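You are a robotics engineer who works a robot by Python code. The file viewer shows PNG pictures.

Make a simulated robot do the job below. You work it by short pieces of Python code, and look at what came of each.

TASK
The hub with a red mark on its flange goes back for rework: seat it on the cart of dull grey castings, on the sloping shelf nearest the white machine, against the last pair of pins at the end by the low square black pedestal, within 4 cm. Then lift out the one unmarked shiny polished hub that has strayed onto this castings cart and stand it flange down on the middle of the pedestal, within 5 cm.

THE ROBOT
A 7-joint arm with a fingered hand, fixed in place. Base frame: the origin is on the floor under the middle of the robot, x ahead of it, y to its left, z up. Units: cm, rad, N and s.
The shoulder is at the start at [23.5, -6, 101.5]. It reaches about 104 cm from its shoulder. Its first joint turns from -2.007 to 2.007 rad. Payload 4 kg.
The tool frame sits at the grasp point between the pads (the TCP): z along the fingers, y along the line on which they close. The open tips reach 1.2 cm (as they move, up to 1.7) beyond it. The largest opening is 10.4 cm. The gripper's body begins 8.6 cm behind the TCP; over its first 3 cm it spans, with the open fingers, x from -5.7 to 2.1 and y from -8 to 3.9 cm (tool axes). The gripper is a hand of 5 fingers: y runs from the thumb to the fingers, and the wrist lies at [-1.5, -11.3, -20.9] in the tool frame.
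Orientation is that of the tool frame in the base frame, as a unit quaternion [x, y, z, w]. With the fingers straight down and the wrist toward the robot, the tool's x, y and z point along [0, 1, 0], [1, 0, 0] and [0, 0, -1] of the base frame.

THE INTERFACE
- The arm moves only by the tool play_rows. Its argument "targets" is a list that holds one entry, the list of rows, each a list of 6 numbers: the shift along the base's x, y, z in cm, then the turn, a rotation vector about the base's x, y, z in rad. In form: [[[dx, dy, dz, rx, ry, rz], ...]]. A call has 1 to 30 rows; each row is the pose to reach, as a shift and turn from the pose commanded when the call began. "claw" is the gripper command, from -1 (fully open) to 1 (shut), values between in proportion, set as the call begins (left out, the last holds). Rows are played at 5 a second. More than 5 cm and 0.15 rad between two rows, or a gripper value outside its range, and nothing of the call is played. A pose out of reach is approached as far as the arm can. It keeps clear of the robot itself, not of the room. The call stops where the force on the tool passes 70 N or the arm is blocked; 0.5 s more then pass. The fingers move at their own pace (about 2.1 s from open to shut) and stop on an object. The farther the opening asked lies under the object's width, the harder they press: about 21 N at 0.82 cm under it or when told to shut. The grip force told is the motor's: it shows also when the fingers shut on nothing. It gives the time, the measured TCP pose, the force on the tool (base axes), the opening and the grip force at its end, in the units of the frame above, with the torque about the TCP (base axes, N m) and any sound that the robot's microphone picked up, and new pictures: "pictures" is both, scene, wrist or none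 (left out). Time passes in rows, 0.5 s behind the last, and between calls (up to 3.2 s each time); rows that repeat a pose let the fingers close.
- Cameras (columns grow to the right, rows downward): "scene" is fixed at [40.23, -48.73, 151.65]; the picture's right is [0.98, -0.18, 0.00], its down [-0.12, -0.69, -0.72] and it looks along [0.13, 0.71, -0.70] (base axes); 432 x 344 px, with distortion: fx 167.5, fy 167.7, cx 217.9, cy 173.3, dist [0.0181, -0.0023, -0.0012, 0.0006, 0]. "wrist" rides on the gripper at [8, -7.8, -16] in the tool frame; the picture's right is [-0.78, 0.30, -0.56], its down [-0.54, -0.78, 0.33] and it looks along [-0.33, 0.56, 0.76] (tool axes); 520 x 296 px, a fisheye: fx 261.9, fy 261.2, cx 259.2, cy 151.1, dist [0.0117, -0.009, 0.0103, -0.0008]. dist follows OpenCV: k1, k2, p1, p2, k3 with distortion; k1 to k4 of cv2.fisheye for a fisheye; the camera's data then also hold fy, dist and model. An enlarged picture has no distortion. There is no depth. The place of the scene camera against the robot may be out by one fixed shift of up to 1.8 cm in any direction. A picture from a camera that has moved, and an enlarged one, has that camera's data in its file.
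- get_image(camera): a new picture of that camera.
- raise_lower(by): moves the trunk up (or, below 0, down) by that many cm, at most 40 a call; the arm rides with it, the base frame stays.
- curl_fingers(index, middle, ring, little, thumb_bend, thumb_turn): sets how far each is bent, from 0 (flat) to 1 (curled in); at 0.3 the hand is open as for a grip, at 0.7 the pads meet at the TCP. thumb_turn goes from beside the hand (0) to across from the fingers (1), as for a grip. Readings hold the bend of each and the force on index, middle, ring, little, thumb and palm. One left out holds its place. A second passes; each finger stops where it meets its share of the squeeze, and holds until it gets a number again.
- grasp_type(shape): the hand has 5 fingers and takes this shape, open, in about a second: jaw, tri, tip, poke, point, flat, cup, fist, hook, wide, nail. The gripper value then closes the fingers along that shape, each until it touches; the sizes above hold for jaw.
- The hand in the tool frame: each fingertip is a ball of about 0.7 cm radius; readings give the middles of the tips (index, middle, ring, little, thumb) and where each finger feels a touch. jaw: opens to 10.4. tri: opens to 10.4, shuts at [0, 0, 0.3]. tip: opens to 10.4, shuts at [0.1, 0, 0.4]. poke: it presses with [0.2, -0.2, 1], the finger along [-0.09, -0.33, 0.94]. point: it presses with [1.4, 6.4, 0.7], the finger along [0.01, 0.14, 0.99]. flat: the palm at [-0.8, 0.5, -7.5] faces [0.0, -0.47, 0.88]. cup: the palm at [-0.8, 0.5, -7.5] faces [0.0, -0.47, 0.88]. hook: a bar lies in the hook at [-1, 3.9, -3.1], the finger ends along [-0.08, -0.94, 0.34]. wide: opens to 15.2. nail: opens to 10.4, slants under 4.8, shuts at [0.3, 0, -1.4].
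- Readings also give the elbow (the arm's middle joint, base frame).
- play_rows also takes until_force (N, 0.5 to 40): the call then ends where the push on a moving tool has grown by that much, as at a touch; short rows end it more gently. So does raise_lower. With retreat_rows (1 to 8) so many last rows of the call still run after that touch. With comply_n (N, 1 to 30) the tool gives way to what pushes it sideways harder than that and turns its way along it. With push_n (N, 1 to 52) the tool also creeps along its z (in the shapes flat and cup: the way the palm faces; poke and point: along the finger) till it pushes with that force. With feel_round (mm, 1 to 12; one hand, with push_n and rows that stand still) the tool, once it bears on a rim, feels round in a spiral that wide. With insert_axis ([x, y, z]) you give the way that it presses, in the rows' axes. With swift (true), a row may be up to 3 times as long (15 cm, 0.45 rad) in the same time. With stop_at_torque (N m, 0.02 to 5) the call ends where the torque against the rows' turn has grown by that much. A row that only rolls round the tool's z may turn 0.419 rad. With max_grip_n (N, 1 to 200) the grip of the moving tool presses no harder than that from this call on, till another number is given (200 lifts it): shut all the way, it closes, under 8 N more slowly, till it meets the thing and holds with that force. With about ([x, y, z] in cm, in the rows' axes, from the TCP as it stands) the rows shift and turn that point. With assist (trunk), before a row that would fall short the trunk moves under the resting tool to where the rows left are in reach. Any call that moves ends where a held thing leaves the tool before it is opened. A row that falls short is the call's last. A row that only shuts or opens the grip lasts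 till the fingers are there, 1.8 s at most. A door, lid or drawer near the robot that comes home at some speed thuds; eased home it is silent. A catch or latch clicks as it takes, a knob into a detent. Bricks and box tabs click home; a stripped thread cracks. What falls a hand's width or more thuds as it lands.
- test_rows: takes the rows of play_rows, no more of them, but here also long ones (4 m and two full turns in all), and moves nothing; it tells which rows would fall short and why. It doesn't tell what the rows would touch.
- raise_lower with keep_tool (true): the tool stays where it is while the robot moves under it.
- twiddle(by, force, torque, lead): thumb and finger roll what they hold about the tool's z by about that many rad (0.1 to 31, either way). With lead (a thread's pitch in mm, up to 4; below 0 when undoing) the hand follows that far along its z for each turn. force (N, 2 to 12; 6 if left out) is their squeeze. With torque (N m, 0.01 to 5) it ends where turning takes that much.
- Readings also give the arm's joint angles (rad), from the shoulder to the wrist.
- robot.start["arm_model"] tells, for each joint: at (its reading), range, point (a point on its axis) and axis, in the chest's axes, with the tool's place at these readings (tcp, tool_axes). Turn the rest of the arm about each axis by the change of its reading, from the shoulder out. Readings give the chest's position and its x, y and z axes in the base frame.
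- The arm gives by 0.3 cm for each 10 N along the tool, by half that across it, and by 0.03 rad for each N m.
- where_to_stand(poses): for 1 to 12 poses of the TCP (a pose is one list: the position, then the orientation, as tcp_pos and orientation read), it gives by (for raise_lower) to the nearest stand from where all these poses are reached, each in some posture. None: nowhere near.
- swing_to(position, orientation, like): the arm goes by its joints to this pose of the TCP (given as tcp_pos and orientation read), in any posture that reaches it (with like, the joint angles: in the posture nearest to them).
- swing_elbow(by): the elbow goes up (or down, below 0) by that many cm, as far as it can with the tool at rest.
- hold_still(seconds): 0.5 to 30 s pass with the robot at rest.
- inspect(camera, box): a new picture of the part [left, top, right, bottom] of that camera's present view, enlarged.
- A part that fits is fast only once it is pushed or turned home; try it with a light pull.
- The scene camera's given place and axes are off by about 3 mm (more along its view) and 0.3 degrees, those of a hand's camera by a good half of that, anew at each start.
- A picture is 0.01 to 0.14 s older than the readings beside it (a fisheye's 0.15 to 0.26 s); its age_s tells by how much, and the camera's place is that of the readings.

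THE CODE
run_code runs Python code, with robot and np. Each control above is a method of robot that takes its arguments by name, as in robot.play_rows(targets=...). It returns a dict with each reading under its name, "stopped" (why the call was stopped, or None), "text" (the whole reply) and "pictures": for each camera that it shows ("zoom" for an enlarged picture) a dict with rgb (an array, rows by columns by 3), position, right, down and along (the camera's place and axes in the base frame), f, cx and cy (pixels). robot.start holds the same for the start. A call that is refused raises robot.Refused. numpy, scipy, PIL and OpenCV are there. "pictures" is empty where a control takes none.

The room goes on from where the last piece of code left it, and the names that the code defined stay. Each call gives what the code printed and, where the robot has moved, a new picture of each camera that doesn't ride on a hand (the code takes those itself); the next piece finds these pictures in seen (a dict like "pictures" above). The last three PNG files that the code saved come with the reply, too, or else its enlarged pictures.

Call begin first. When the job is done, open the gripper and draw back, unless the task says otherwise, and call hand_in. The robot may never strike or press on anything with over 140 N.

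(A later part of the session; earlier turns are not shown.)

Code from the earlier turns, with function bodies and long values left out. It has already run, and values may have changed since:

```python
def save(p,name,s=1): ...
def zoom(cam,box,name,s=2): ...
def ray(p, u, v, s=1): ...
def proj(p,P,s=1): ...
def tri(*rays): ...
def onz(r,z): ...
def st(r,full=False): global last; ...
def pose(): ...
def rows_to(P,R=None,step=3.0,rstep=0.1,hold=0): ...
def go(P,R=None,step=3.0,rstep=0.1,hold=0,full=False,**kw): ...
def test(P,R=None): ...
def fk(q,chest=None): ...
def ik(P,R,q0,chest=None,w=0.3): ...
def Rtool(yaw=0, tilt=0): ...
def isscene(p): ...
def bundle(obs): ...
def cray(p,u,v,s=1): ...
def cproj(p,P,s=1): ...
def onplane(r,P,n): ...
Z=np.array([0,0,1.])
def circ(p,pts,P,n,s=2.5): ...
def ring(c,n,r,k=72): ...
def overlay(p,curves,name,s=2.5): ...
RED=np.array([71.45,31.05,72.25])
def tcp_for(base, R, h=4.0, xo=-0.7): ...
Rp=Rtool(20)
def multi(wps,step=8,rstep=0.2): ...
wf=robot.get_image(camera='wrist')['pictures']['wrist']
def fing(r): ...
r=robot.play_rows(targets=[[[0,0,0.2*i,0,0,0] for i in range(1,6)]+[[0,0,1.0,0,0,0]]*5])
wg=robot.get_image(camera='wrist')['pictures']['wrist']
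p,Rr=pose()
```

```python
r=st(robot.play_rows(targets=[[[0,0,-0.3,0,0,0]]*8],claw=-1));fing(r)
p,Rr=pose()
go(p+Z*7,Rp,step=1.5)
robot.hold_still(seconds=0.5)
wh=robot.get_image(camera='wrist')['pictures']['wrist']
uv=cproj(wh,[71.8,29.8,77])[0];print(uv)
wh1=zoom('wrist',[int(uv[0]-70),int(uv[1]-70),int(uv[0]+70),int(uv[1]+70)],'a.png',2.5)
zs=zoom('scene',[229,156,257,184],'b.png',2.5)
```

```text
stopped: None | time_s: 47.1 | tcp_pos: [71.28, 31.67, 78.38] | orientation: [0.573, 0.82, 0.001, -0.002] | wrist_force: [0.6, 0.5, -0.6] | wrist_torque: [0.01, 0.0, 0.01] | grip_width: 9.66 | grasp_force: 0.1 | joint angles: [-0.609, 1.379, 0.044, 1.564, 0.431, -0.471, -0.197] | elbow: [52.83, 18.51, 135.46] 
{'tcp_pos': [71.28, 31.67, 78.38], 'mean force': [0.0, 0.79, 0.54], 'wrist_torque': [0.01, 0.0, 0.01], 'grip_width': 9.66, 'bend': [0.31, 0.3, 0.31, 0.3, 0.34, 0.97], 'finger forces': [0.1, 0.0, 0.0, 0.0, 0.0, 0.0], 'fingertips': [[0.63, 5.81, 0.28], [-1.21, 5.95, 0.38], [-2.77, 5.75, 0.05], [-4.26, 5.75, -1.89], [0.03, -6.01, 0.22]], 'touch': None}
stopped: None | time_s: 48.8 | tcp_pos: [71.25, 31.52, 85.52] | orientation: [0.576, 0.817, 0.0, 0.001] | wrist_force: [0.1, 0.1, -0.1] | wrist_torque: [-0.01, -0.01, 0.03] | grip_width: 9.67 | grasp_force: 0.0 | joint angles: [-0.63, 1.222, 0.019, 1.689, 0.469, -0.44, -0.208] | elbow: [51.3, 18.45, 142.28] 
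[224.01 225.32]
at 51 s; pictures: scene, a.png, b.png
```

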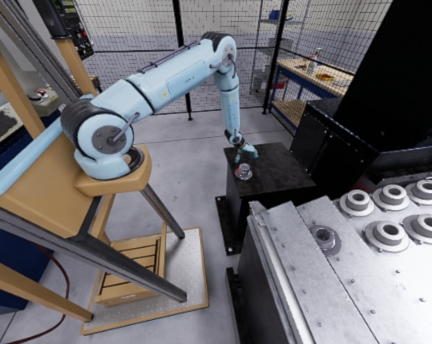

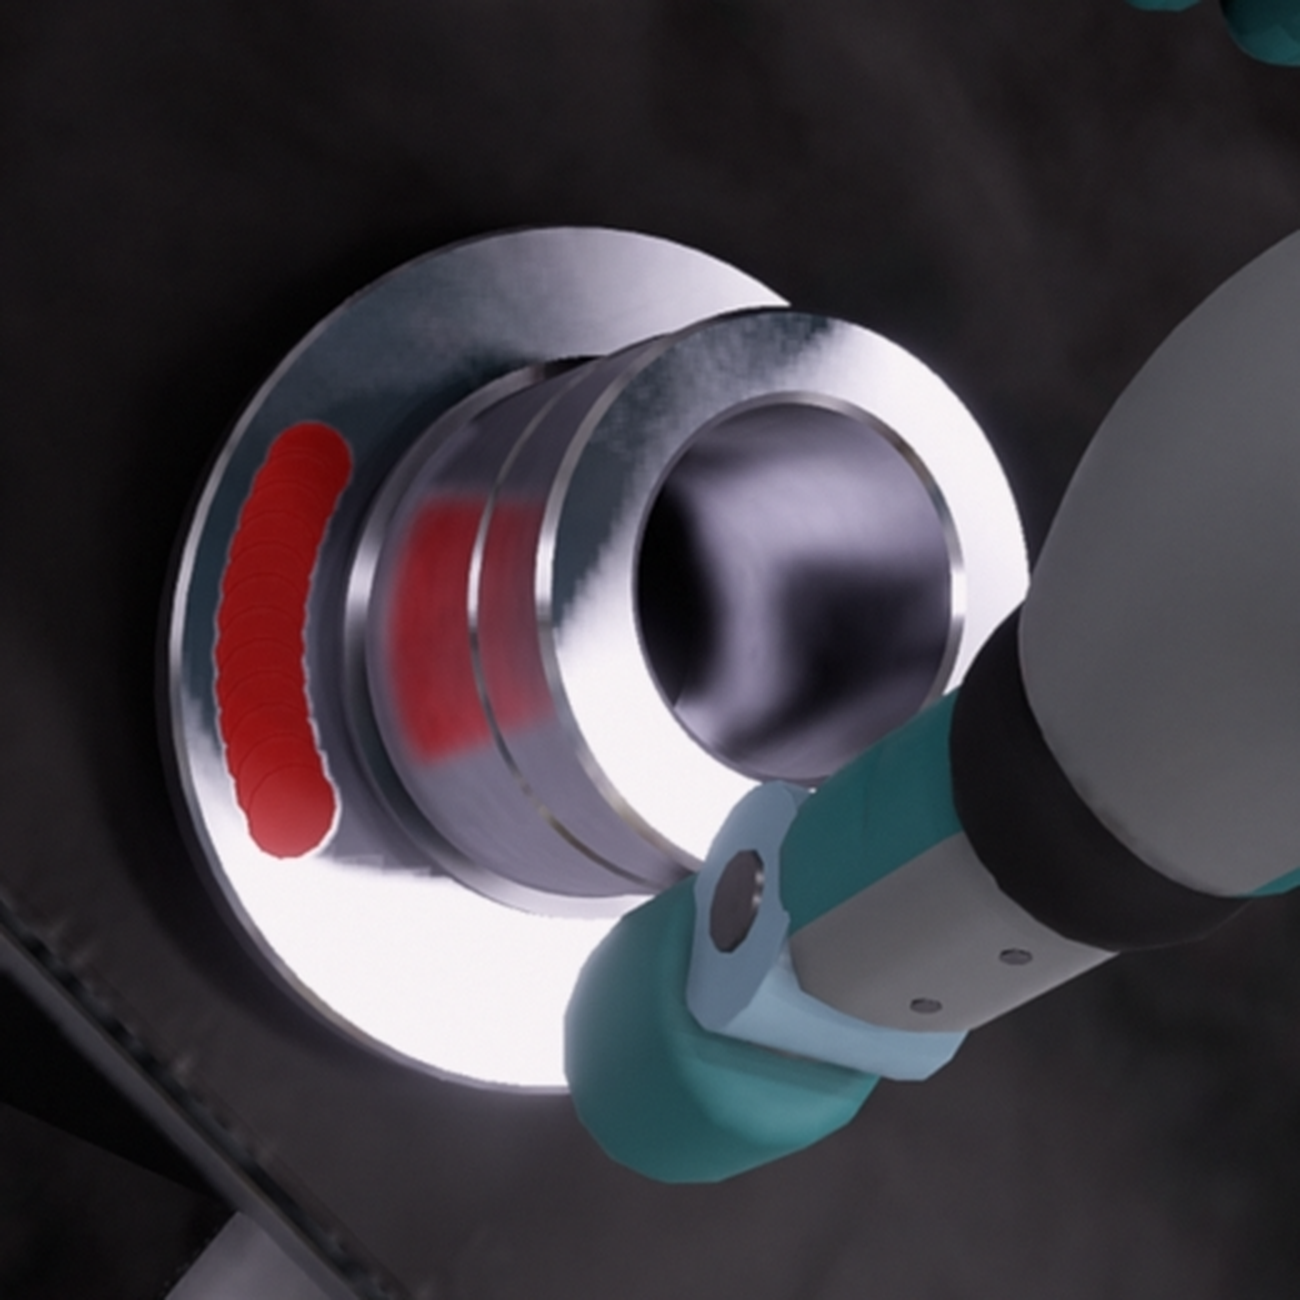

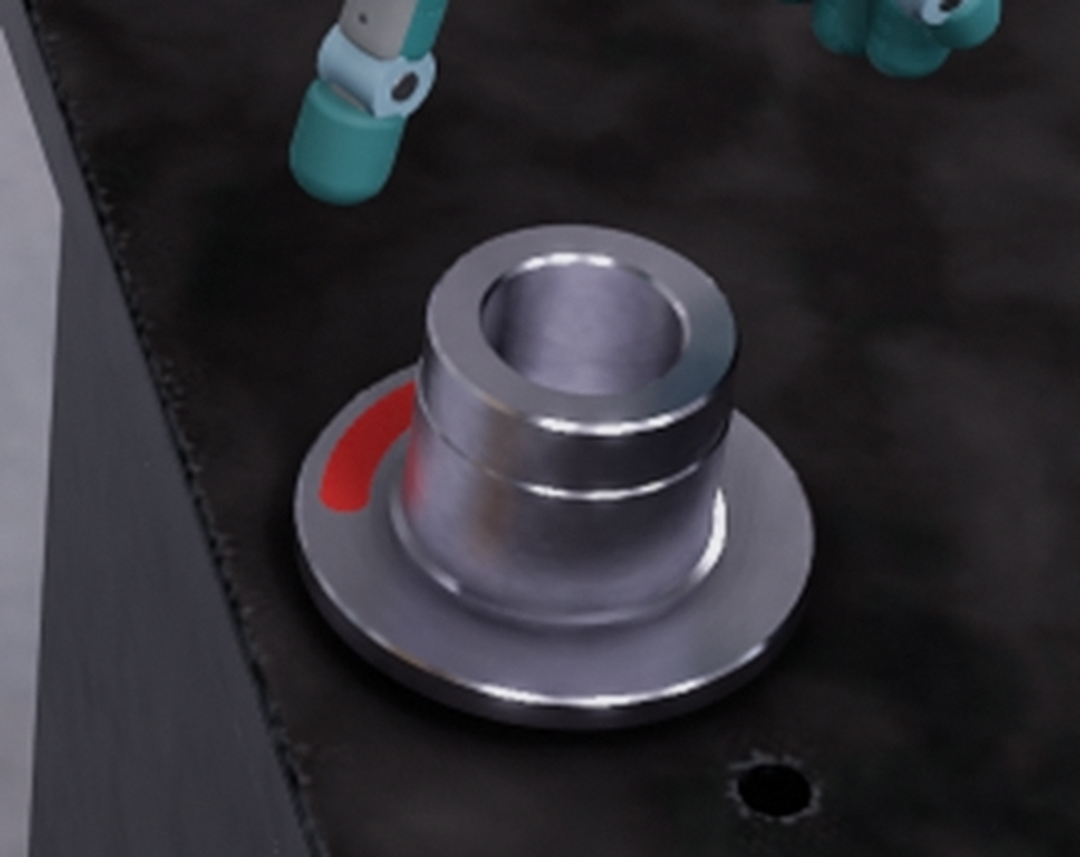

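```python
for z in (79.4,79.6,79.8):
  print('outer',circ(wh1,[(535,590),(785,308),(1029,570),(640,375),(620,815),(950,385)],np.array([0,0,z]),Z)[:2])
  print('bore',circ(wh1,[(632,580),(790,391),(965,595),(690,735),(905,435)],np.array([0,0,z]),Z)[:2])
  print('scene',circ(zs,[(425,325),(580,224),(740,330),(590,434)],np.array([0,0,z]),Z)[:2])
for z in (73.3,73.6,73.9):
  print('fl',circ(wh1,[(168,640),(570,227),(540,1088),(300,335),(270,940),(780,300)],np.array([0,0,z]),Z)[:2],circ(zs,[(295,520),(815,545),(570,708),(360,400),(760,425)],np.array([0,0,z]),Z)[:2])
for c in (-1,-0.75,-0.5,-0.25,0,0.25,0.5):
    r=robot.play_rows(targets=[[[0,0,0,0,0,0]]*4],claw=c); print(c,r['grip_width'],r['bend'],r['fingertips'])
r=st(robot.play_rows(targets=[[[0,0,0,0,0,0]]*8],claw=-1));fing(r)
```

```text
outer (array([71.55, 29.34, 79.4 ]), np.float64(3.33))
bore (array([71.65, 29.38, 79.4 ]), np.float64(2.27))
scene (array([71.65, 29.78, 79.4 ]), np.float64(3.32))
outer (array([71.46, 29.41, 79.6 ]), np.float64(3.3))
bore (array([71.55, 29.45, 79.6 ]), np.float64(2.25))
scene (array([71.56, 29.57, 79.6 ]), np.float64(3.31))
outer (array([71.36, 29.48, 79.8 ]), np.float64(3.27))
bore (array([71.46, 29.52, 79.8 ]), np.float64(2.22))
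scene (array([71.48, 29.36, 79.8 ]), np.float64(3.3))
fl (array([71.69, 29.43, 73.3 ]), np.float64(5.75)) (array([71.88, 30.12, 73.3 ]), np.float64(5.69))
fl (array([71.58, 29.5 , 73.6 ]), np.float64(5.69)) (array([71.76, 29.83, 73.6 ]), np.float64(5.67))
fl (array([71.47, 29.58, 73.9 ]), np.float64(5.63)) (array([71.64, 29.54, 73.9 ]), np.float64(5.65))
-1 9.67 [0.31, 0.3, 0.3, 0.3, 0.34, 0.97] [[0.63, 5.81, 0.28], [-1.21, 5.95, 0.38], [-2.76, 5.98, 0.02], [-4.26, 5.75, -1.89], [0.03, -6.01, 0.22]]
-0.75 8.87 [0.35, 0.35, 0.35, 0.36, 0.37, 0.98] [[0.61, 5.16, 0.42], [-1.06, 5.28, 0.42], [-2.7, 5.44, -0.03], [-4.23, 5.3, -1.69], [-0.06, -5.36, 0.28]]
-0.5 7.71 [0.4, 0.4, 0.4, 0.41, 0.41, 0.99] [[0.66, 4.66, 0.39], [-1.14, 4.6, 0.34], [-2.73, 4.69, 0.02], [-4.27, 4.61, -1.5], [0.06, -4.66, 0.34]]
-0.25 6.42 [0.45, 0.45, 0.45, 0.45, 0.46, 0.99] [[0.62, 3.94, 0.4], [-0.99, 4.0, 0.39], [-2.69, 3.96, 0.03], [-4.31, 4.19, -1.31], [-0.04, -4.04, 0.32]]
0 5.16 [0.5, 0.5, 0.5, 0.5, 0.5, 1.0] [[0.6, 3.36, 0.37], [-1.07, 3.3, 0.38], [-2.76, 3.42, 0.03], [-4.29, 3.61, -1.23], [0.06, -3.42, 0.32]]
0.25 3.96 [0.55, 0.55, 0.55, 0.55, 0.55, 1.0] [[0.61, 2.73, 0.38], [-1.08, 2.62, 0.38], [-2.68, 2.69, -0.04], [-4.32, 2.94, -1.23], [0.06, -2.71, 0.31]]
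0.5 2.72 [0.6, 0.6, 0.6, 0.59, 0.6, 1.0] [[0.54, 1.97, 0.43], [-1.04, 2.05, 0.46], [-2.69, 2.15, 0.04], [-4.31, 2.3, -1.16], [-0.02, -2.12, 0.32]]
stopped: None | time_s: 65.3 | tcp_pos: [71.26, 31.54, 85.52] | orientation: [0.576, 0.817, 0.0, 0.001] | wrist_force: [0.1, 0.3, -0.4] | wrist_torque: [-0.01, 0.02, -0.02] | grip_width: 10.4 | grasp_force: 0.0 | joint angles: [-0.63, 1.222, 0.019, 1.688, 0.469, -0.44, -0.208] | elbow: [51.34, 18.26, 142.3] 
{'tcp_pos': [71.26, 31.54, 85.52], 'mean force': [0.02, 0.06, -0.04], 'wrist_torque': [-0.01, 0.02, -0.02], 'grip_width': 10.4, 'bend': [0.3, 0.3, 0.3, 0.3, 0.3, 0.98], 'finger forces': [0.0, 0.1, 0.0, 0.0, 0.1, 0.1], 'fingertips': [[0.56, 5.89, 0.31], [-1.1, 5.94, 0.42], [-2.66, 5.92, 0.07], [-4.26, 5.7, -1.87], [0.03, -5.95, 0.19]], 'touch': None}
at 65 s; pictures: scene
```

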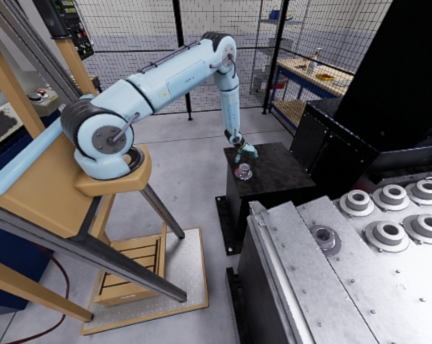

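```python
RED=np.array([71.48,29.48,72.3]); HH=7.4
def tcp_for(base,R,h=5.0,xo=-0.25,yo=0.8):
    return base-R.apply([xo,yo,h])
Pp=tcp_for(RED,Rp);print(Pp)
go(Pp+Z*6,Rp,step=1.5)
go(Pp,Rp,step=0.5,until_force=5)
go(Pp,Rp)
r=st(robot.play_rows(targets=[[[0,0,0,0,0,0]]*12],claw=1));fing(r)
wf=robot.get_image(camera='wrist')['pictures']['wrist']
overlay(wf,[ring(RED+Z*HH,Z,3.3),ring(RED+Z*1.55,Z,5.65)],'a.png')
zoom('scene',[225,148,261,184],'b.png',2.5);
```

```text
[70.64 29.44 77.3 ]
stopped: None | time_s: 66.4 | tcp_pos: [70.58, 29.68, 83.21] | orientation: [0.572, 0.82, -0.002, 0.002] | wrist_force: [0.6, -0.5, 0.1] | wrist_torque: [0.02, 0.03, 0.03] | grip_width: 10.4 | grasp_force: 0.0 | joint angles: [-0.583, 1.258, 0.047, 1.709, 0.4, -0.496, -0.188] | elbow: [52.59, 16.95, 140.77] 
stopped: None | time_s: 69.2 | tcp_pos: [70.73, 29.45, 77.46] | orientation: [0.572, 0.82, 0.003, -0.001] | wrist_force: [0.0, -0.7, -0.3] | wrist_torque: [-0.01, -0.02, 0.01] | grip_width: 10.4 | grasp_force: 0.0 | joint angles: [-0.564, 1.393, 0.061, 1.604, 0.363, -0.529, -0.175] | elbow: [53.63, 16.98, 135.05] 
stopped: None | time_s: 69.9 | tcp_pos: [70.74, 29.28, 77.21] | orientation: [0.576, 0.818, -0.002, 0.002] | wrist_force: [0.4, -0.5, 0.2] | wrist_torque: [0.01, 0.02, -0.05] | grip_width: 10.4 | grasp_force: 0.0 | joint angles: [-0.576, 1.396, 0.052, 1.599, 0.386, -0.522, -0.178] | elbow: [53.39, 17.4, 134.66] 
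stopped: None | time_s: 74.6 | tcp_pos: [70.61, 29.32, 77.18] | orientation: [0.575, 0.818, -0.002, 0.001] | wrist_force: [-2.5, 0.8, 1.1] | wrist_torque: [0.03, 0.0, 0.08] | grip_width: 5.73 | grasp_force: 20.6 | joint angles: [-0.576, 1.398, 0.052, 1.599, 0.384, -0.522, -0.178] | elbow: [53.39, 17.4, 134.66] 
{'tcp_pos': [70.61, 29.32, 77.18], 'mean force': [-0.37, 0.14, 0.0], 'wrist_torque': [0.03, 0.0, 0.08], 'grip_width': 5.73, 'bend': [0.43, 0.43, 0.49, 0.48, 0.56, 1.0], 'finger forces': [11.4, 6.3, 0.6, 0.0, 20.3, 0.1], 'fingertips': [[0.61, 4.27, 0.44], [-1.07, 4.17, 0.38], [-2.76, 3.42, 0.02], [-4.3, 3.82, -1.19], [-0.05, -3.29, 0.33]], 'touch': [[0.42, 3.8, 0.32], [-1.03, 3.67, 0.32], [-2.4, 2.91, 0.0], None, [-0.09, -2.83, 0.28]]}
at 75 s; pictures: scene, a.png, b.png
```

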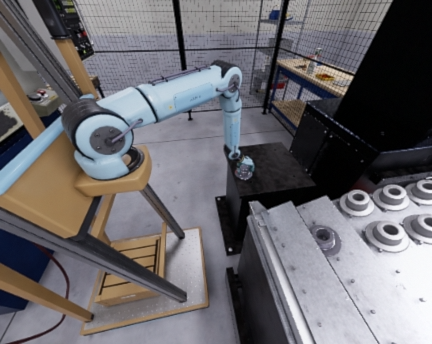

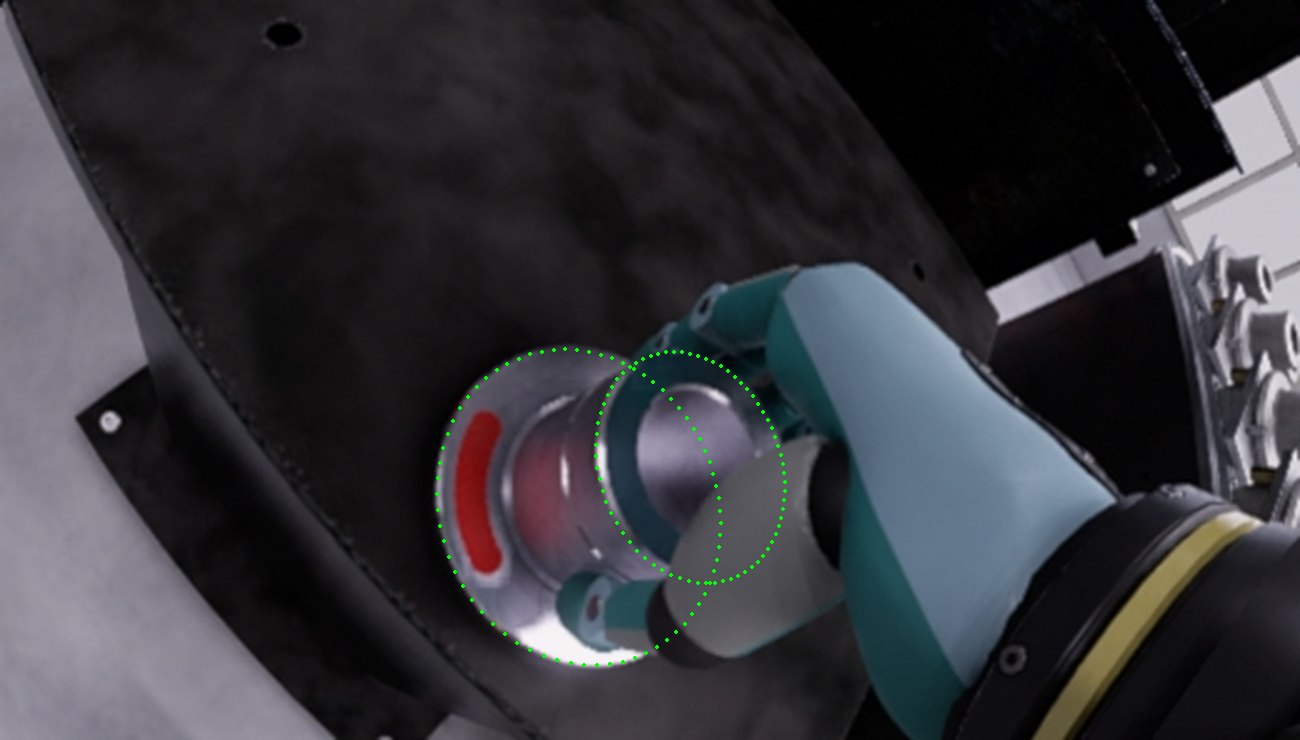

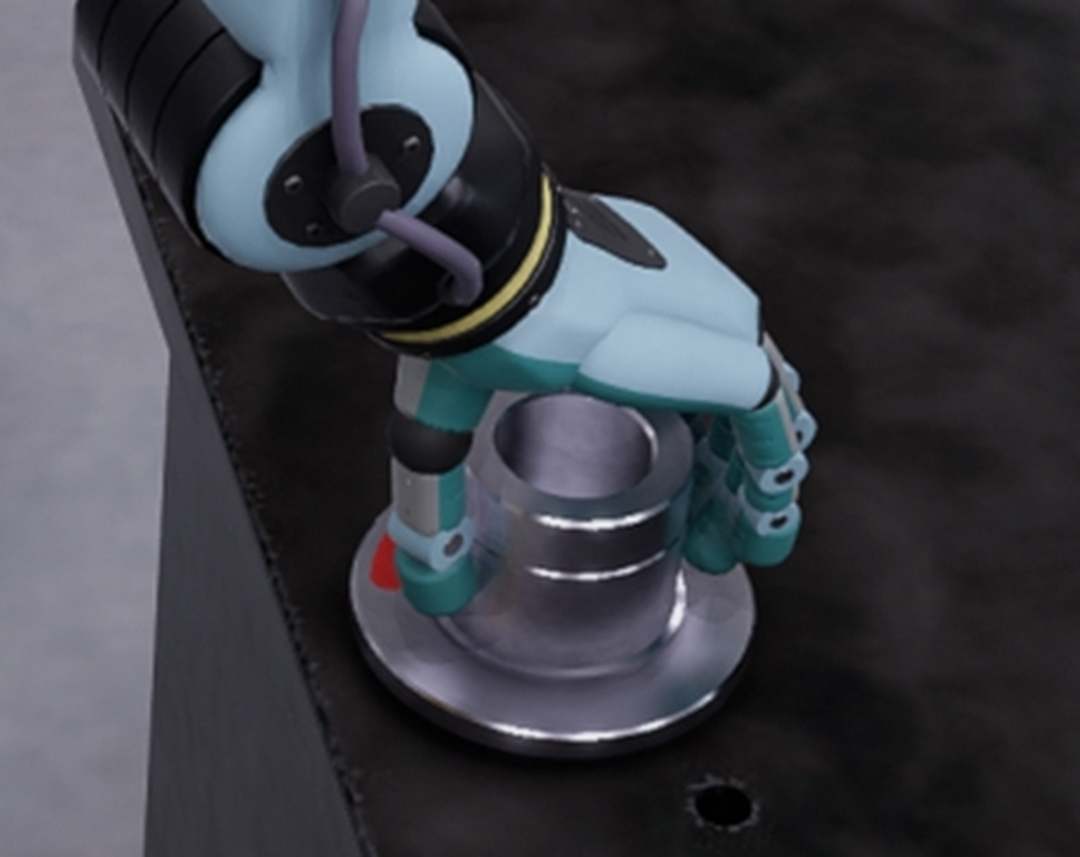

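```python
p_g,R_g=pose()
HUB_T=R_g.inv().apply(RED-p_g); AX_T=R_g.inv().apply(Z);print(HUB_T,AX_T)
def hubnow():
    p,Rr=pose(); return p+Rr.apply(HUB_T),Rr.apply(AX_T)
def look(name='a.png'):
    w=robot.get_image(camera='wrist')['pictures']['wrist']; b,a=hubnow()
    overlay(w,[ring(b+a*HH,a,3.3),ring(b+a*1.55,a,5.65)],name); return w
r=robot.play_rows(targets=[[[0,0,0.15*i,0,0,0] for i in range(1,11)]+[[0,0,1.5,0,0,0]]*5]);st(r);fing(r)
wg=look()
zoom('scene',[225,148,261,184],'b.png',2.5);
```

```text
[-0.12  0.88  4.88] [-0. -0. -1.]
stopped: None | time_s: 77.7 | tcp_pos: [70.75, 29.36, 78.66] | orientation: [0.575, 0.818, -0.003, 0.001] | wrist_force: [1.1, 0.5, -14.9] | wrist_torque: [-0.01, 0.02, 0.02] | grip_width: 5.66 | grasp_force: 20.6 | joint angles: [-0.579, 1.361, 0.051, 1.628, 0.393, -0.515, -0.18] | elbow: [53.29, 17.26, 136.29] 
{'tcp_pos': [70.75, 29.36, 78.66], 'mean force': [0.32, 0.39, -15.13], 'wrist_torque': [-0.01, 0.02, 0.02], 'grip_width': 5.66, 'bend': [0.43, 0.43, 0.49, 0.48, 0.55, 1.0], 'finger forces': [12.0, 6.6, 0.9, 0.0, 17.9, 0.0], 'fingertips': [[0.68, 4.1, 0.4], [-0.96, 4.16, 0.35], [-2.76, 3.42, 0.02], [-4.3, 3.82, -1.19], [-0.05, -3.29, 0.33]], 'touch': [[0.5, 3.67, 0.38], [-0.95, 3.71, 0.45], [-2.42, 3.02, 0.0], None, [-0.03, -2.81, 0.27]]}
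at 78 s; pictures: scene, a.png, b.png
```

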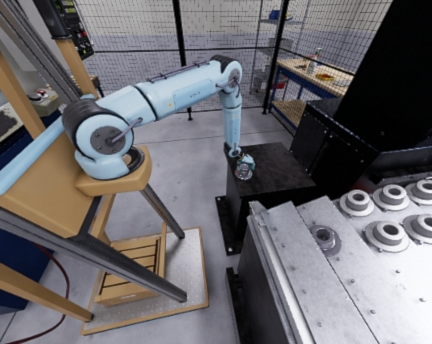

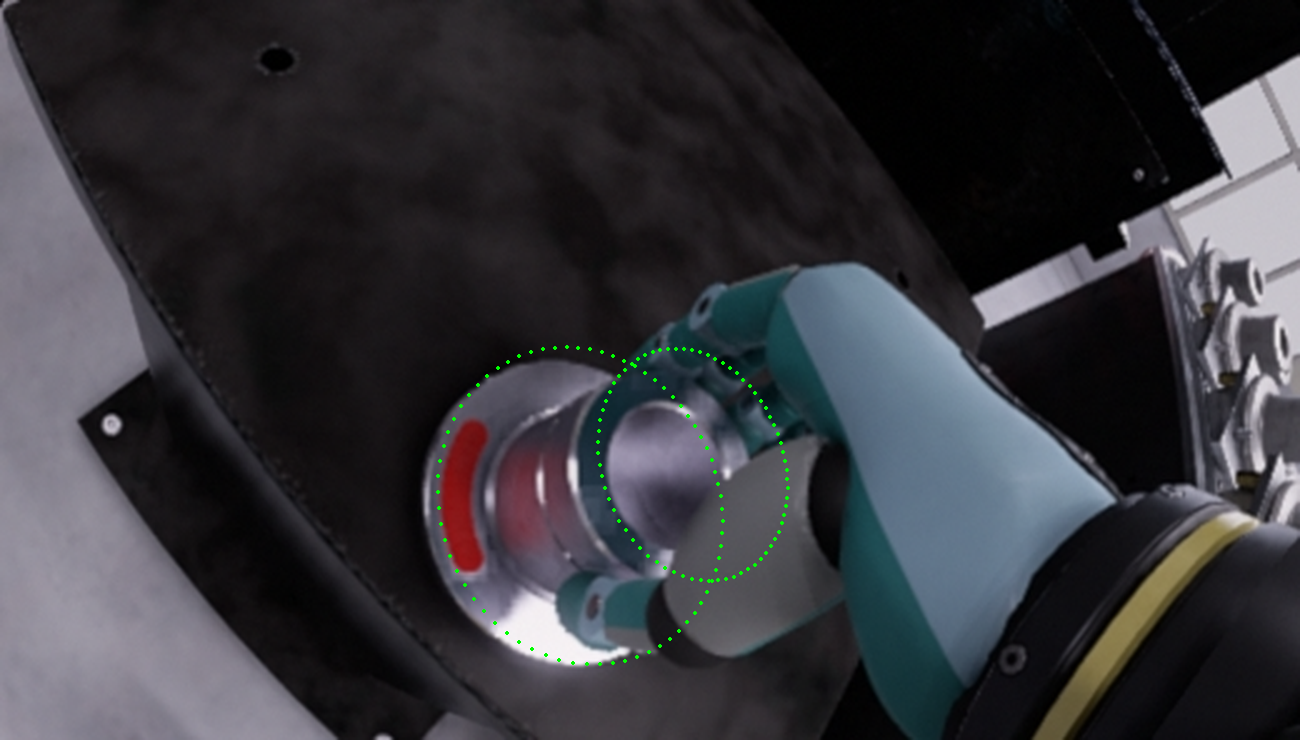

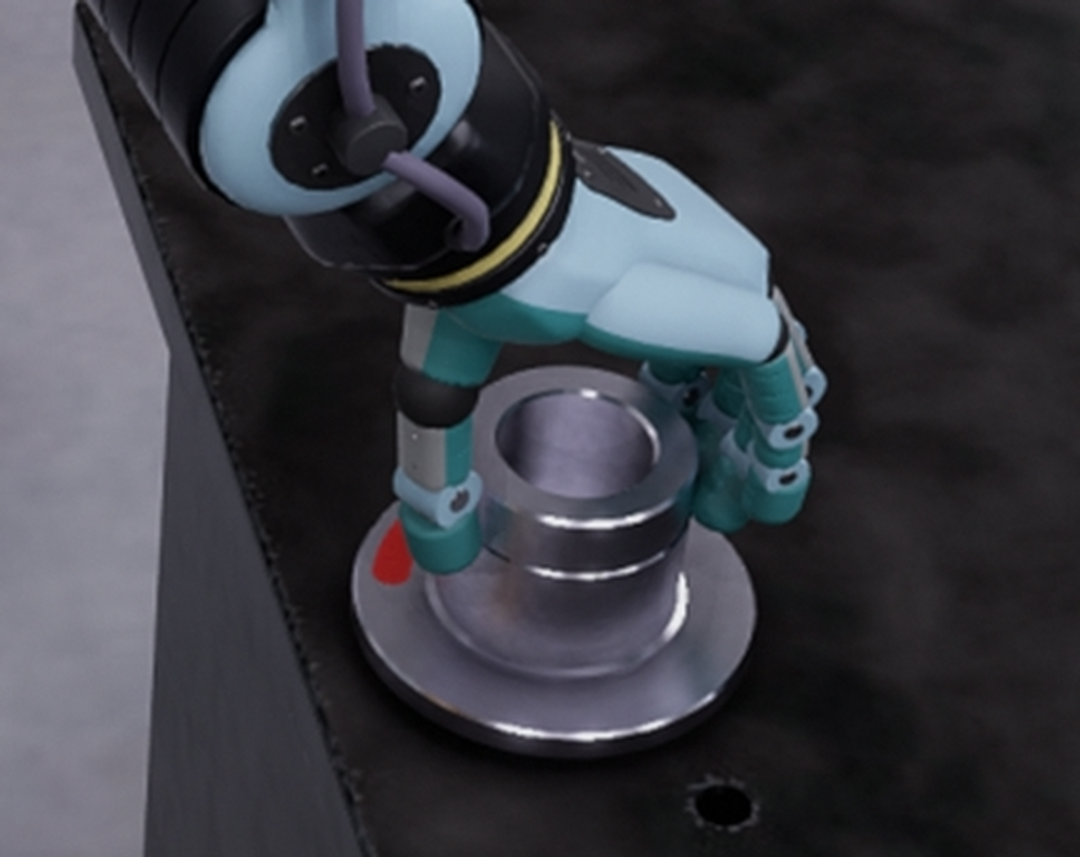

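```python
r=robot.hold_still(seconds=2);fing(r)
r=st(robot.play_rows(targets=[[[0,0,-0.3,0,0,0]]*2]))
r=st(robot.play_rows(targets=[[[0,0,0,0,0,0]]*6],claw=-0.8));fing(r)
go(p_g-Z*0.6,Rp,step=0.5,until_force=5)
r=st(robot.curl_fingers(index=0.7,middle=0.7,ring=0.7,little=0.7,thumb_bend=0.7,thumb_turn=1));fing(r)
r=st(robot.hold_still(seconds=2));fing(r)
zoom('scene',[225,148,261,184],'b.png',2.5);
```

```text
{'tcp_pos': [70.75, 29.36, 78.66], 'mean force': [0.83, 0.52, -14.56], 'wrist_torque': [0.0, 0.0, 0.02], 'grip_width': 5.66, 'bend': [0.43, 0.43, 0.49, 0.48, 0.55, 1.0], 'finger forces': [12.1, 6.7, 0.9, 0.0, 17.9, 0.0], 'fingertips': [[0.68, 4.1, 0.4], [-0.96, 4.16, 0.35], [-2.76, 3.42, 0.02], [-4.3, 3.82, -1.19], [-0.05, -3.29, 0.33]], 'touch': [[0.63, 3.71, 0.33], [-0.91, 3.8, 0.48], [-2.42, 3.0, 0.03], None, [0.05, -2.76, 0.28]]}
stopped: None | time_s: 80.2 | tcp_pos: [70.75, 29.36, 78.62] | orientation: [0.575, 0.818, -0.002, 0.002] | wrist_force: [0.4, 0.7, -8.9] | wrist_torque: [-0.01, 0.03, 0.03] | grip_width: 5.66 | grasp_force: 20.8 | joint angles: [-0.579, 1.363, 0.051, 1.628, 0.391, -0.517, -0.178] | elbow: [53.29, 17.26, 136.29] 
stopped: None | time_s: 83.9 | tcp_pos: [70.46, 29.28, 78.69] | orientation: [0.575, 0.818, -0.002, 0.002] | wrist_force: [0.3, -0.7, -0.5] | wrist_torque: [-0.07, 0.04, -0.01] | grip_width: 9.49 | grasp_force: 0.0 | joint angles: [-0.578, 1.361, 0.051, 1.634, 0.389, -0.52, -0.178] | elbow: [53.29, 17.26, 136.29] 
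{'tcp_pos': [70.46, 29.28, 78.69], 'mean force': [0.01, 0.0, -1.79], 'wrist_torque': [-0.07, 0.04, -0.01], 'grip_width': 9.49, 'bend': [0.34, 0.34, 0.34, 0.35, 0.33, 0.98], 'finger forces': [0.0, 0.0, 0.0, 0.0, 0.0, 0.0], 'fingertips': [[0.56, 5.33, 0.41], [-1.09, 5.47, 0.35], [-2.7, 5.47, 0.16], [-4.27, 5.19, -1.67], [-0.07, -5.44, 0.31]], 'touch': None}
stopped: None | time_s: 85.4 | tcp_pos: [70.68, 29.33, 76.11] | orientation: [0.576, 0.818, 0.001, -0.001] | wrist_force: [-0.2, -0.1, -1.0] | wrist_torque: [0.0, 0.01, -0.02] | grip_width: 9.49 | grasp_force: 0.0 | joint angles: [-0.569, 1.421, 0.058, 1.574, 0.374, -0.524, -0.173] | elbow: [53.52, 16.83, 133.67] 
stopped: None | time_s: 86.6 | tcp_pos: [70.76, 29.33, 76.21] | orientation: [0.575, 0.818, 0.002, 0.0] | wrist_force: [-2.1, -1.2, 1.5] | wrist_torque: [0.07, -0.28, -0.18] | grip_width: 6.09 | grasp_force: 21.6 | joint angles: [-0.567, 1.419, 0.059, 1.578, 0.37, -0.527, -0.171] | elbow: [53.52, 16.83, 133.67] 
{'tcp_pos': [70.76, 29.33, 76.21], 'mean force': [-0.7, -0.23, 1.17], 'wrist_torque': [0.07, -0.28, -0.18], 'grip_width': 6.09, 'bend': [0.44, 0.43, 0.52, 0.58, 0.36, 1.0], 'finger forces': [9.5, 5.1, 5.5, 0.0, 22.5, 0.0], 'fingertips': [[1.26, 3.9, 0.59], [-1.26, 3.96, 0.86], [-3.07, 2.74, 0.38], [-4.7, 1.92, -0.93], [-0.41, -3.47, 0.47]], 'touch': [[1.09, 3.41, -3.85], [-1.18, 3.41, 0.83], [-2.84, 2.51, 0.37], None, [0.04, -3.03, -3.35]]}
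stopped: None | time_s: 88.6 | tcp_pos: [70.76, 29.32, 76.21] | orientation: [0.575, 0.818, 0.002, 0.001] | wrist_force: [-2.2, -0.5, 1.3] | wrist_torque: [0.03, -0.24, -0.2] | grip_width: 6.09 | grasp_force: 21.9 | joint angles: [-0.569, 1.419, 0.058, 1.578, 0.37, -0.529, -0.171] | elbow: [53.52, 16.83, 133.67] 
{'tcp_pos': [70.76, 29.32, 76.21], 'mean force': [-2.22, 0.0, 1.42], 'wrist_torque': [0.03, -0.24, -0.2], 'grip_width': 6.09, 'bend': [0.44, 0.43, 0.52, 0.6, 0.36, 1.0], 'finger forces': [9.8, 4.9, 6.2, 0.0, 22.4, 0.1], 'fingertips': [[1.26, 3.9, 0.59], [-1.26, 3.96, 0.86], [-3.07, 2.74, 0.38], [-4.5, 1.73, -0.95], [-0.46, -3.61, 0.48]], 'touch': [[0.96, 3.42, -3.92], [-1.27, 3.51, 0.81], [-2.78, 2.52, 0.32], None, [-0.11, -3.04, -3.39]]}
at 89 s; pictures: scene, b.png
```

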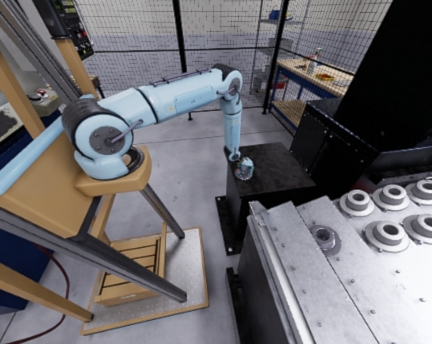

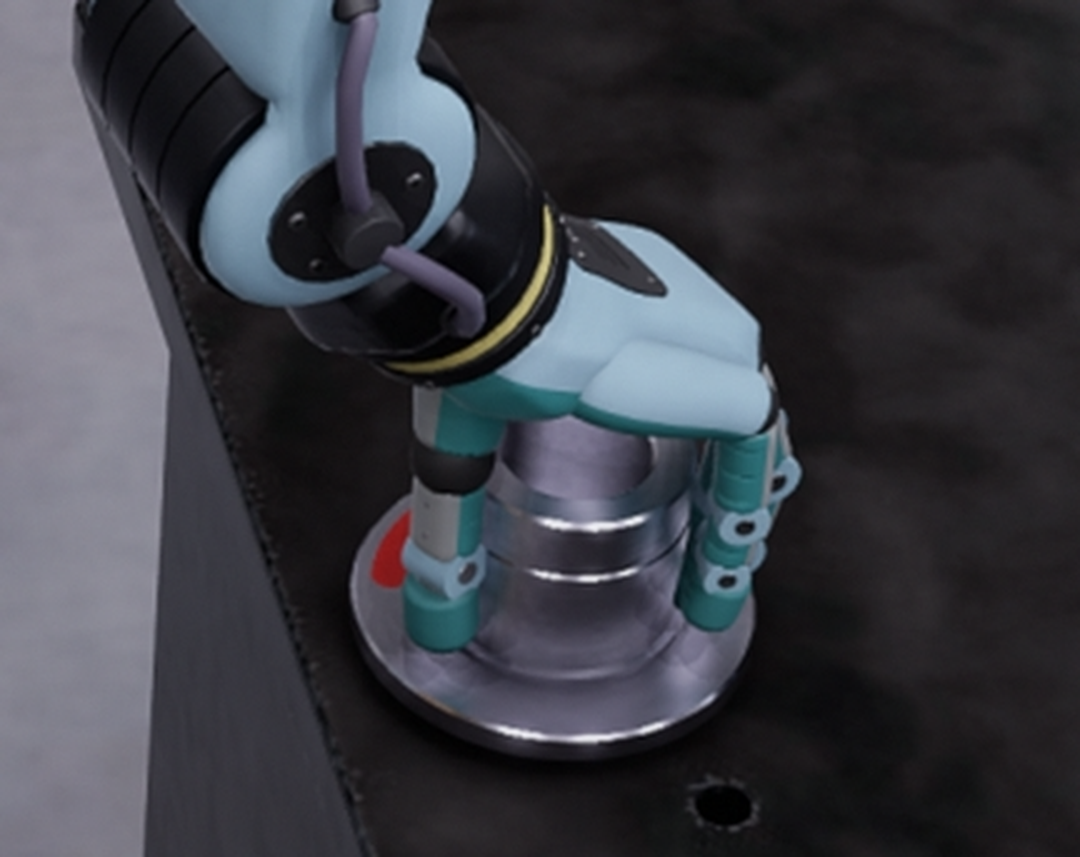

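```python
def fs(r): print({k:r.get(k) for k in ('tcp_pos','wrist_force','mean force','wrist_torque','grasp_force','bend','finger forces','touch')})
for kw in (dict(middle=1),dict(ring=1),dict(index=1),dict(thumb_bend=1),dict(little=0.8)):
    r=robot.curl_fingers(**kw); last=r; print(kw); fs(r)
r=robot.hold_still(seconds=2);fing(r)
print(r['text'])
```

```text
{'middle': 1}
{'tcp_pos': [70.9, 29.21, 76.2], 'wrist_force': [-1.5, -2.0, 2.1], 'mean force': [-2.1, -1.05, 1.27], 'wrist_torque': [0.0, -0.14, -0.12], 'grasp_force': 21.0, 'bend': [0.44, 0.44, 0.53, 0.6, 0.36, 1.0], 'finger forces': [9.5, 5.8, 5.5, 0.0, 21.6, 0.0], 'touch': [[1.03, 3.47, -3.91], [-1.04, 3.63, 0.81], [-2.71, 2.42, 0.42], None, [0.0, -2.95, -3.26]]}
{'ring': 1}
{'tcp_pos': [70.92, 29.2, 76.19], 'wrist_force': [-0.3, -1.8, 1.4], 'mean force': [-0.9, -1.93, 0.93], 'wrist_torque': [-0.02, -0.17, -0.17], 'grasp_force': 23.1, 'bend': [0.44, 0.44, 0.53, 0.6, 0.36, 1.0], 'finger forces': [8.8, 5.6, 9.2, 0.0, 22.1, 0.1], 'touch': [[1.0, 3.3, -3.92], [-1.12, 3.48, 0.82], [-2.69, 2.39, 0.27], None, [0.06, -2.97, -3.33]]}
{'index': 1}
{'tcp_pos': [70.92, 29.24, 76.18], 'wrist_force': [0.0, -0.8, 1.5], 'mean force': [-0.51, -1.42, 0.42], 'wrist_torque': [-0.11, -0.28, 0.01], 'grasp_force': 24.2, 'bend': [0.44, 0.44, 0.53, 0.6, 0.36, 1.0], 'finger forces': [10.7, 5.6, 10.2, 0.0, 21.8, 0.0], 'touch': [[0.94, 3.4, -3.97], [-1.1, 3.51, 0.79], [-2.69, 2.46, 0.29], None, [-0.22, -3.08, 0.52]]}
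{'thumb_bend': 1}
{'tcp_pos': [70.93, 29.27, 76.24], 'wrist_force': [2.3, -1.3, 0.0], 'mean force': [2.11, -0.27, 0.24], 'wrist_torque': [0.04, -0.03, -0.04], 'grasp_force': 11.4, 'bend': [0.47, 0.48, 0.58, 0.6, 0.51, 1.0], 'finger forces': [4.9, 3.4, 5.8, 0.0, 7.4, 0.0], 'touch': [[0.46, 3.09, 0.5], [-1.05, 2.96, 0.71], [-2.55, 1.91, 0.14], None, [-1.0, -3.43, 0.08]]}
{'little': 0.8}
{'tcp_pos': [70.82, 29.19, 76.09], 'wrist_force': [0.3, -4.3, -0.5], 'mean force': [1.03, -2.98, 0.06], 'wrist_torque': [0.04, -0.02, -0.1], 'grasp_force': 17.5, 'bend': [0.47, 0.5, 0.67, 0.74, 0.5, 1.0], 'finger forces': [7.2, 5.5, 7.5, 0.0, 15.2, 0.1], 'touch': [[0.15, 3.32, 0.31], [-0.77, 2.96, 0.5], [-2.08, 1.09, 0.09], None, [-0.24, -3.09, 0.0]]}
{'tcp_pos': [70.86, 29.17, 76.11], 'mean force': [-0.03, -3.48, 0.11], 'wrist_torque': [0.0, -0.04, 0.03], 'grip_width': 4.19, 'bend': [0.52, 0.58, 0.73, 0.8, 0.5, 1.0], 'finger forces': [3.6, 0.0, 0.1, 0.0, 4.6, 0.0], 'fingertips': [[0.1, 3.11, 0.28], [-0.99, 2.35, 0.34], [-2.51, 0.16, -0.7], [-3.52, -0.88, -2.65], [-0.06, -2.57, -0.56]], 'touch': [[0.19, 3.04, 0.12], None, None, None, [0.47, -2.17, -0.62]]}
time_s: 95.6
tcp_pos: [70.86, 29.17, 76.11]
orientation: [0.573, 0.82, 0.001, -0.001]
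wrist_force: [-0.4, -3.8, 0.0]
mean force: [-0.03, -3.48, 0.11]
wrist_torque: [0.0, -0.04, 0.03]
grip_width: 4.19
grasp_force: 4.7
shape: fingers
bend: [0.52, 0.58, 0.73, 0.8, 0.5, 1.0]
finger forces: [3.6, 0.0, 0.1, 0.0, 4.6, 0.0]
fingertips: [[0.1, 3.11, 0.28], [-0.99, 2.35, 0.34], [-2.51, 0.16, -0.7], [-3.52, -0.88, -2.65], [-0.06, -2.57, -0.56]]
touch: [[0.19, 3.04, 0.12], -, -, -, [0.47, -2.17, -0.62]]
joint angles: [-0.562, 1.422, 0.059, 1.574, 0.361, -0.522, -0.173]
elbow: [53.8, 16.81, 133.59]
trunk travel left (down, up): [-84.9, 6.1]
chest position: [18.19, 0.09, 131.47]
chest axes: [[1.0, 0.0, -0.0009], [0.0, 1.0, -0.0003], [0.0009, 0.0003, 1.0]]
at 96 s; pictures: scene
```

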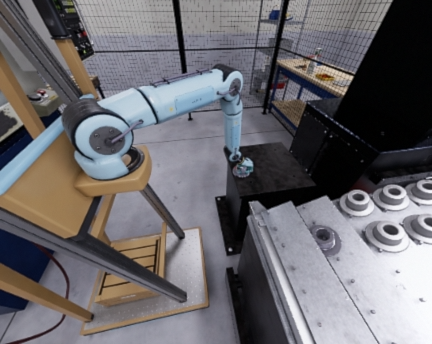

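```python
zoom('scene',[222,145,262,185],'b.png',2.5);
r=st(robot.curl_fingers(index=0.3,middle=0.3,ring=0.3,little=0.3,thumb_bend=0.3,thumb_turn=1));fs(r)
r=st(robot.play_rows(targets=[[[0,0,0,0,0,0]]*6],claw=-1));fs(r)
p,Rr=pose()
go(p+Z*9,Rp,step=1.0,until_force=6)
robot.hold_still(seconds=0.5)
wh=robot.get_image(camera='wrist')['pictures']['wrist']
uv=cproj(wh,[71,31.5,77])[0];print(uv)
wh1=zoom('wrist',[int(uv[0]-70),int(uv[1]-70),int(uv[0]+70),int(uv[1]+70)],'a.png',2.5)
zs=zoom('scene',[227,154,257,184],'c.png',2.5)
```

```text
stopped: None | time_s: 97.1 | tcp_pos: [70.77, 29.29, 76.23] | orientation: [0.573, 0.82, 0.0, -0.002] | wrist_force: [-0.6, -0.7, -0.3] | wrist_torque: [0.01, 0.0, 0.02] | grip_width: 9.55 | grasp_force: 0.1 | joint angles: [-0.565, 1.419, 0.059, 1.574, 0.365, -0.518, -0.173] | elbow: [53.97, 16.89, 133.74] 
{'tcp_pos': [70.77, 29.29, 76.23], 'wrist_force': [-0.6, -0.7, -0.3], 'mean force': [0.06, -0.8, -0.07], 'wrist_torque': [0.01, 0.0, 0.02], 'grasp_force': 0.1, 'bend': [0.36, 0.3, 0.35, 0.55, 0.35, 0.97], 'finger forces': [0.1, 0.0, 0.0, 0.0, 0.1, 0.0], 'touch': None}
stopped: None | time_s: 103.2 | tcp_pos: [70.77, 29.28, 76.23] | orientation: [0.573, 0.82, 0.0, -0.002] | wrist_force: [-0.1, 0.4, -0.2] | wrist_torque: [-0.02, 0.01, 0.01] | grip_width: 9.92 | grasp_force: 0.0 | joint angles: [-0.565, 1.419, 0.059, 1.574, 0.365, -0.518, -0.173] | elbow: [53.97, 16.89, 133.74] 
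{'tcp_pos': [70.77, 29.28, 76.23], 'wrist_force': [-0.1, 0.4, -0.2], 'mean force': [-0.03, 0.02, -0.03], 'wrist_torque': [-0.02, 0.01, 0.01], 'grasp_force': 0.0, 'bend': [0.3, 0.3, 0.3, 0.31, 0.33, 0.97], 'finger forces': [0.0, 0.0, 0.0, 0.0, 0.0, 0.0], 'touch': None}
stopped: None | time_s: 107.5 | tcp_pos: [70.82, 29.45, 85.28] | orientation: [0.573, 0.82, 0.0, -0.002] | wrist_force: [0.4, 0.8, 1.0] | wrist_torque: [0.03, 0.02, 0.01] | grip_width: 9.92 | grasp_force: 0.1 | joint angles: [-0.576, 1.213, 0.047, 1.742, 0.391, -0.478, -0.182] | elbow: [52.3, 16.69, 142.2] 
[197.33 199.  ]
at 108 s; pictures: scene, b.png, a.png, c.png
```

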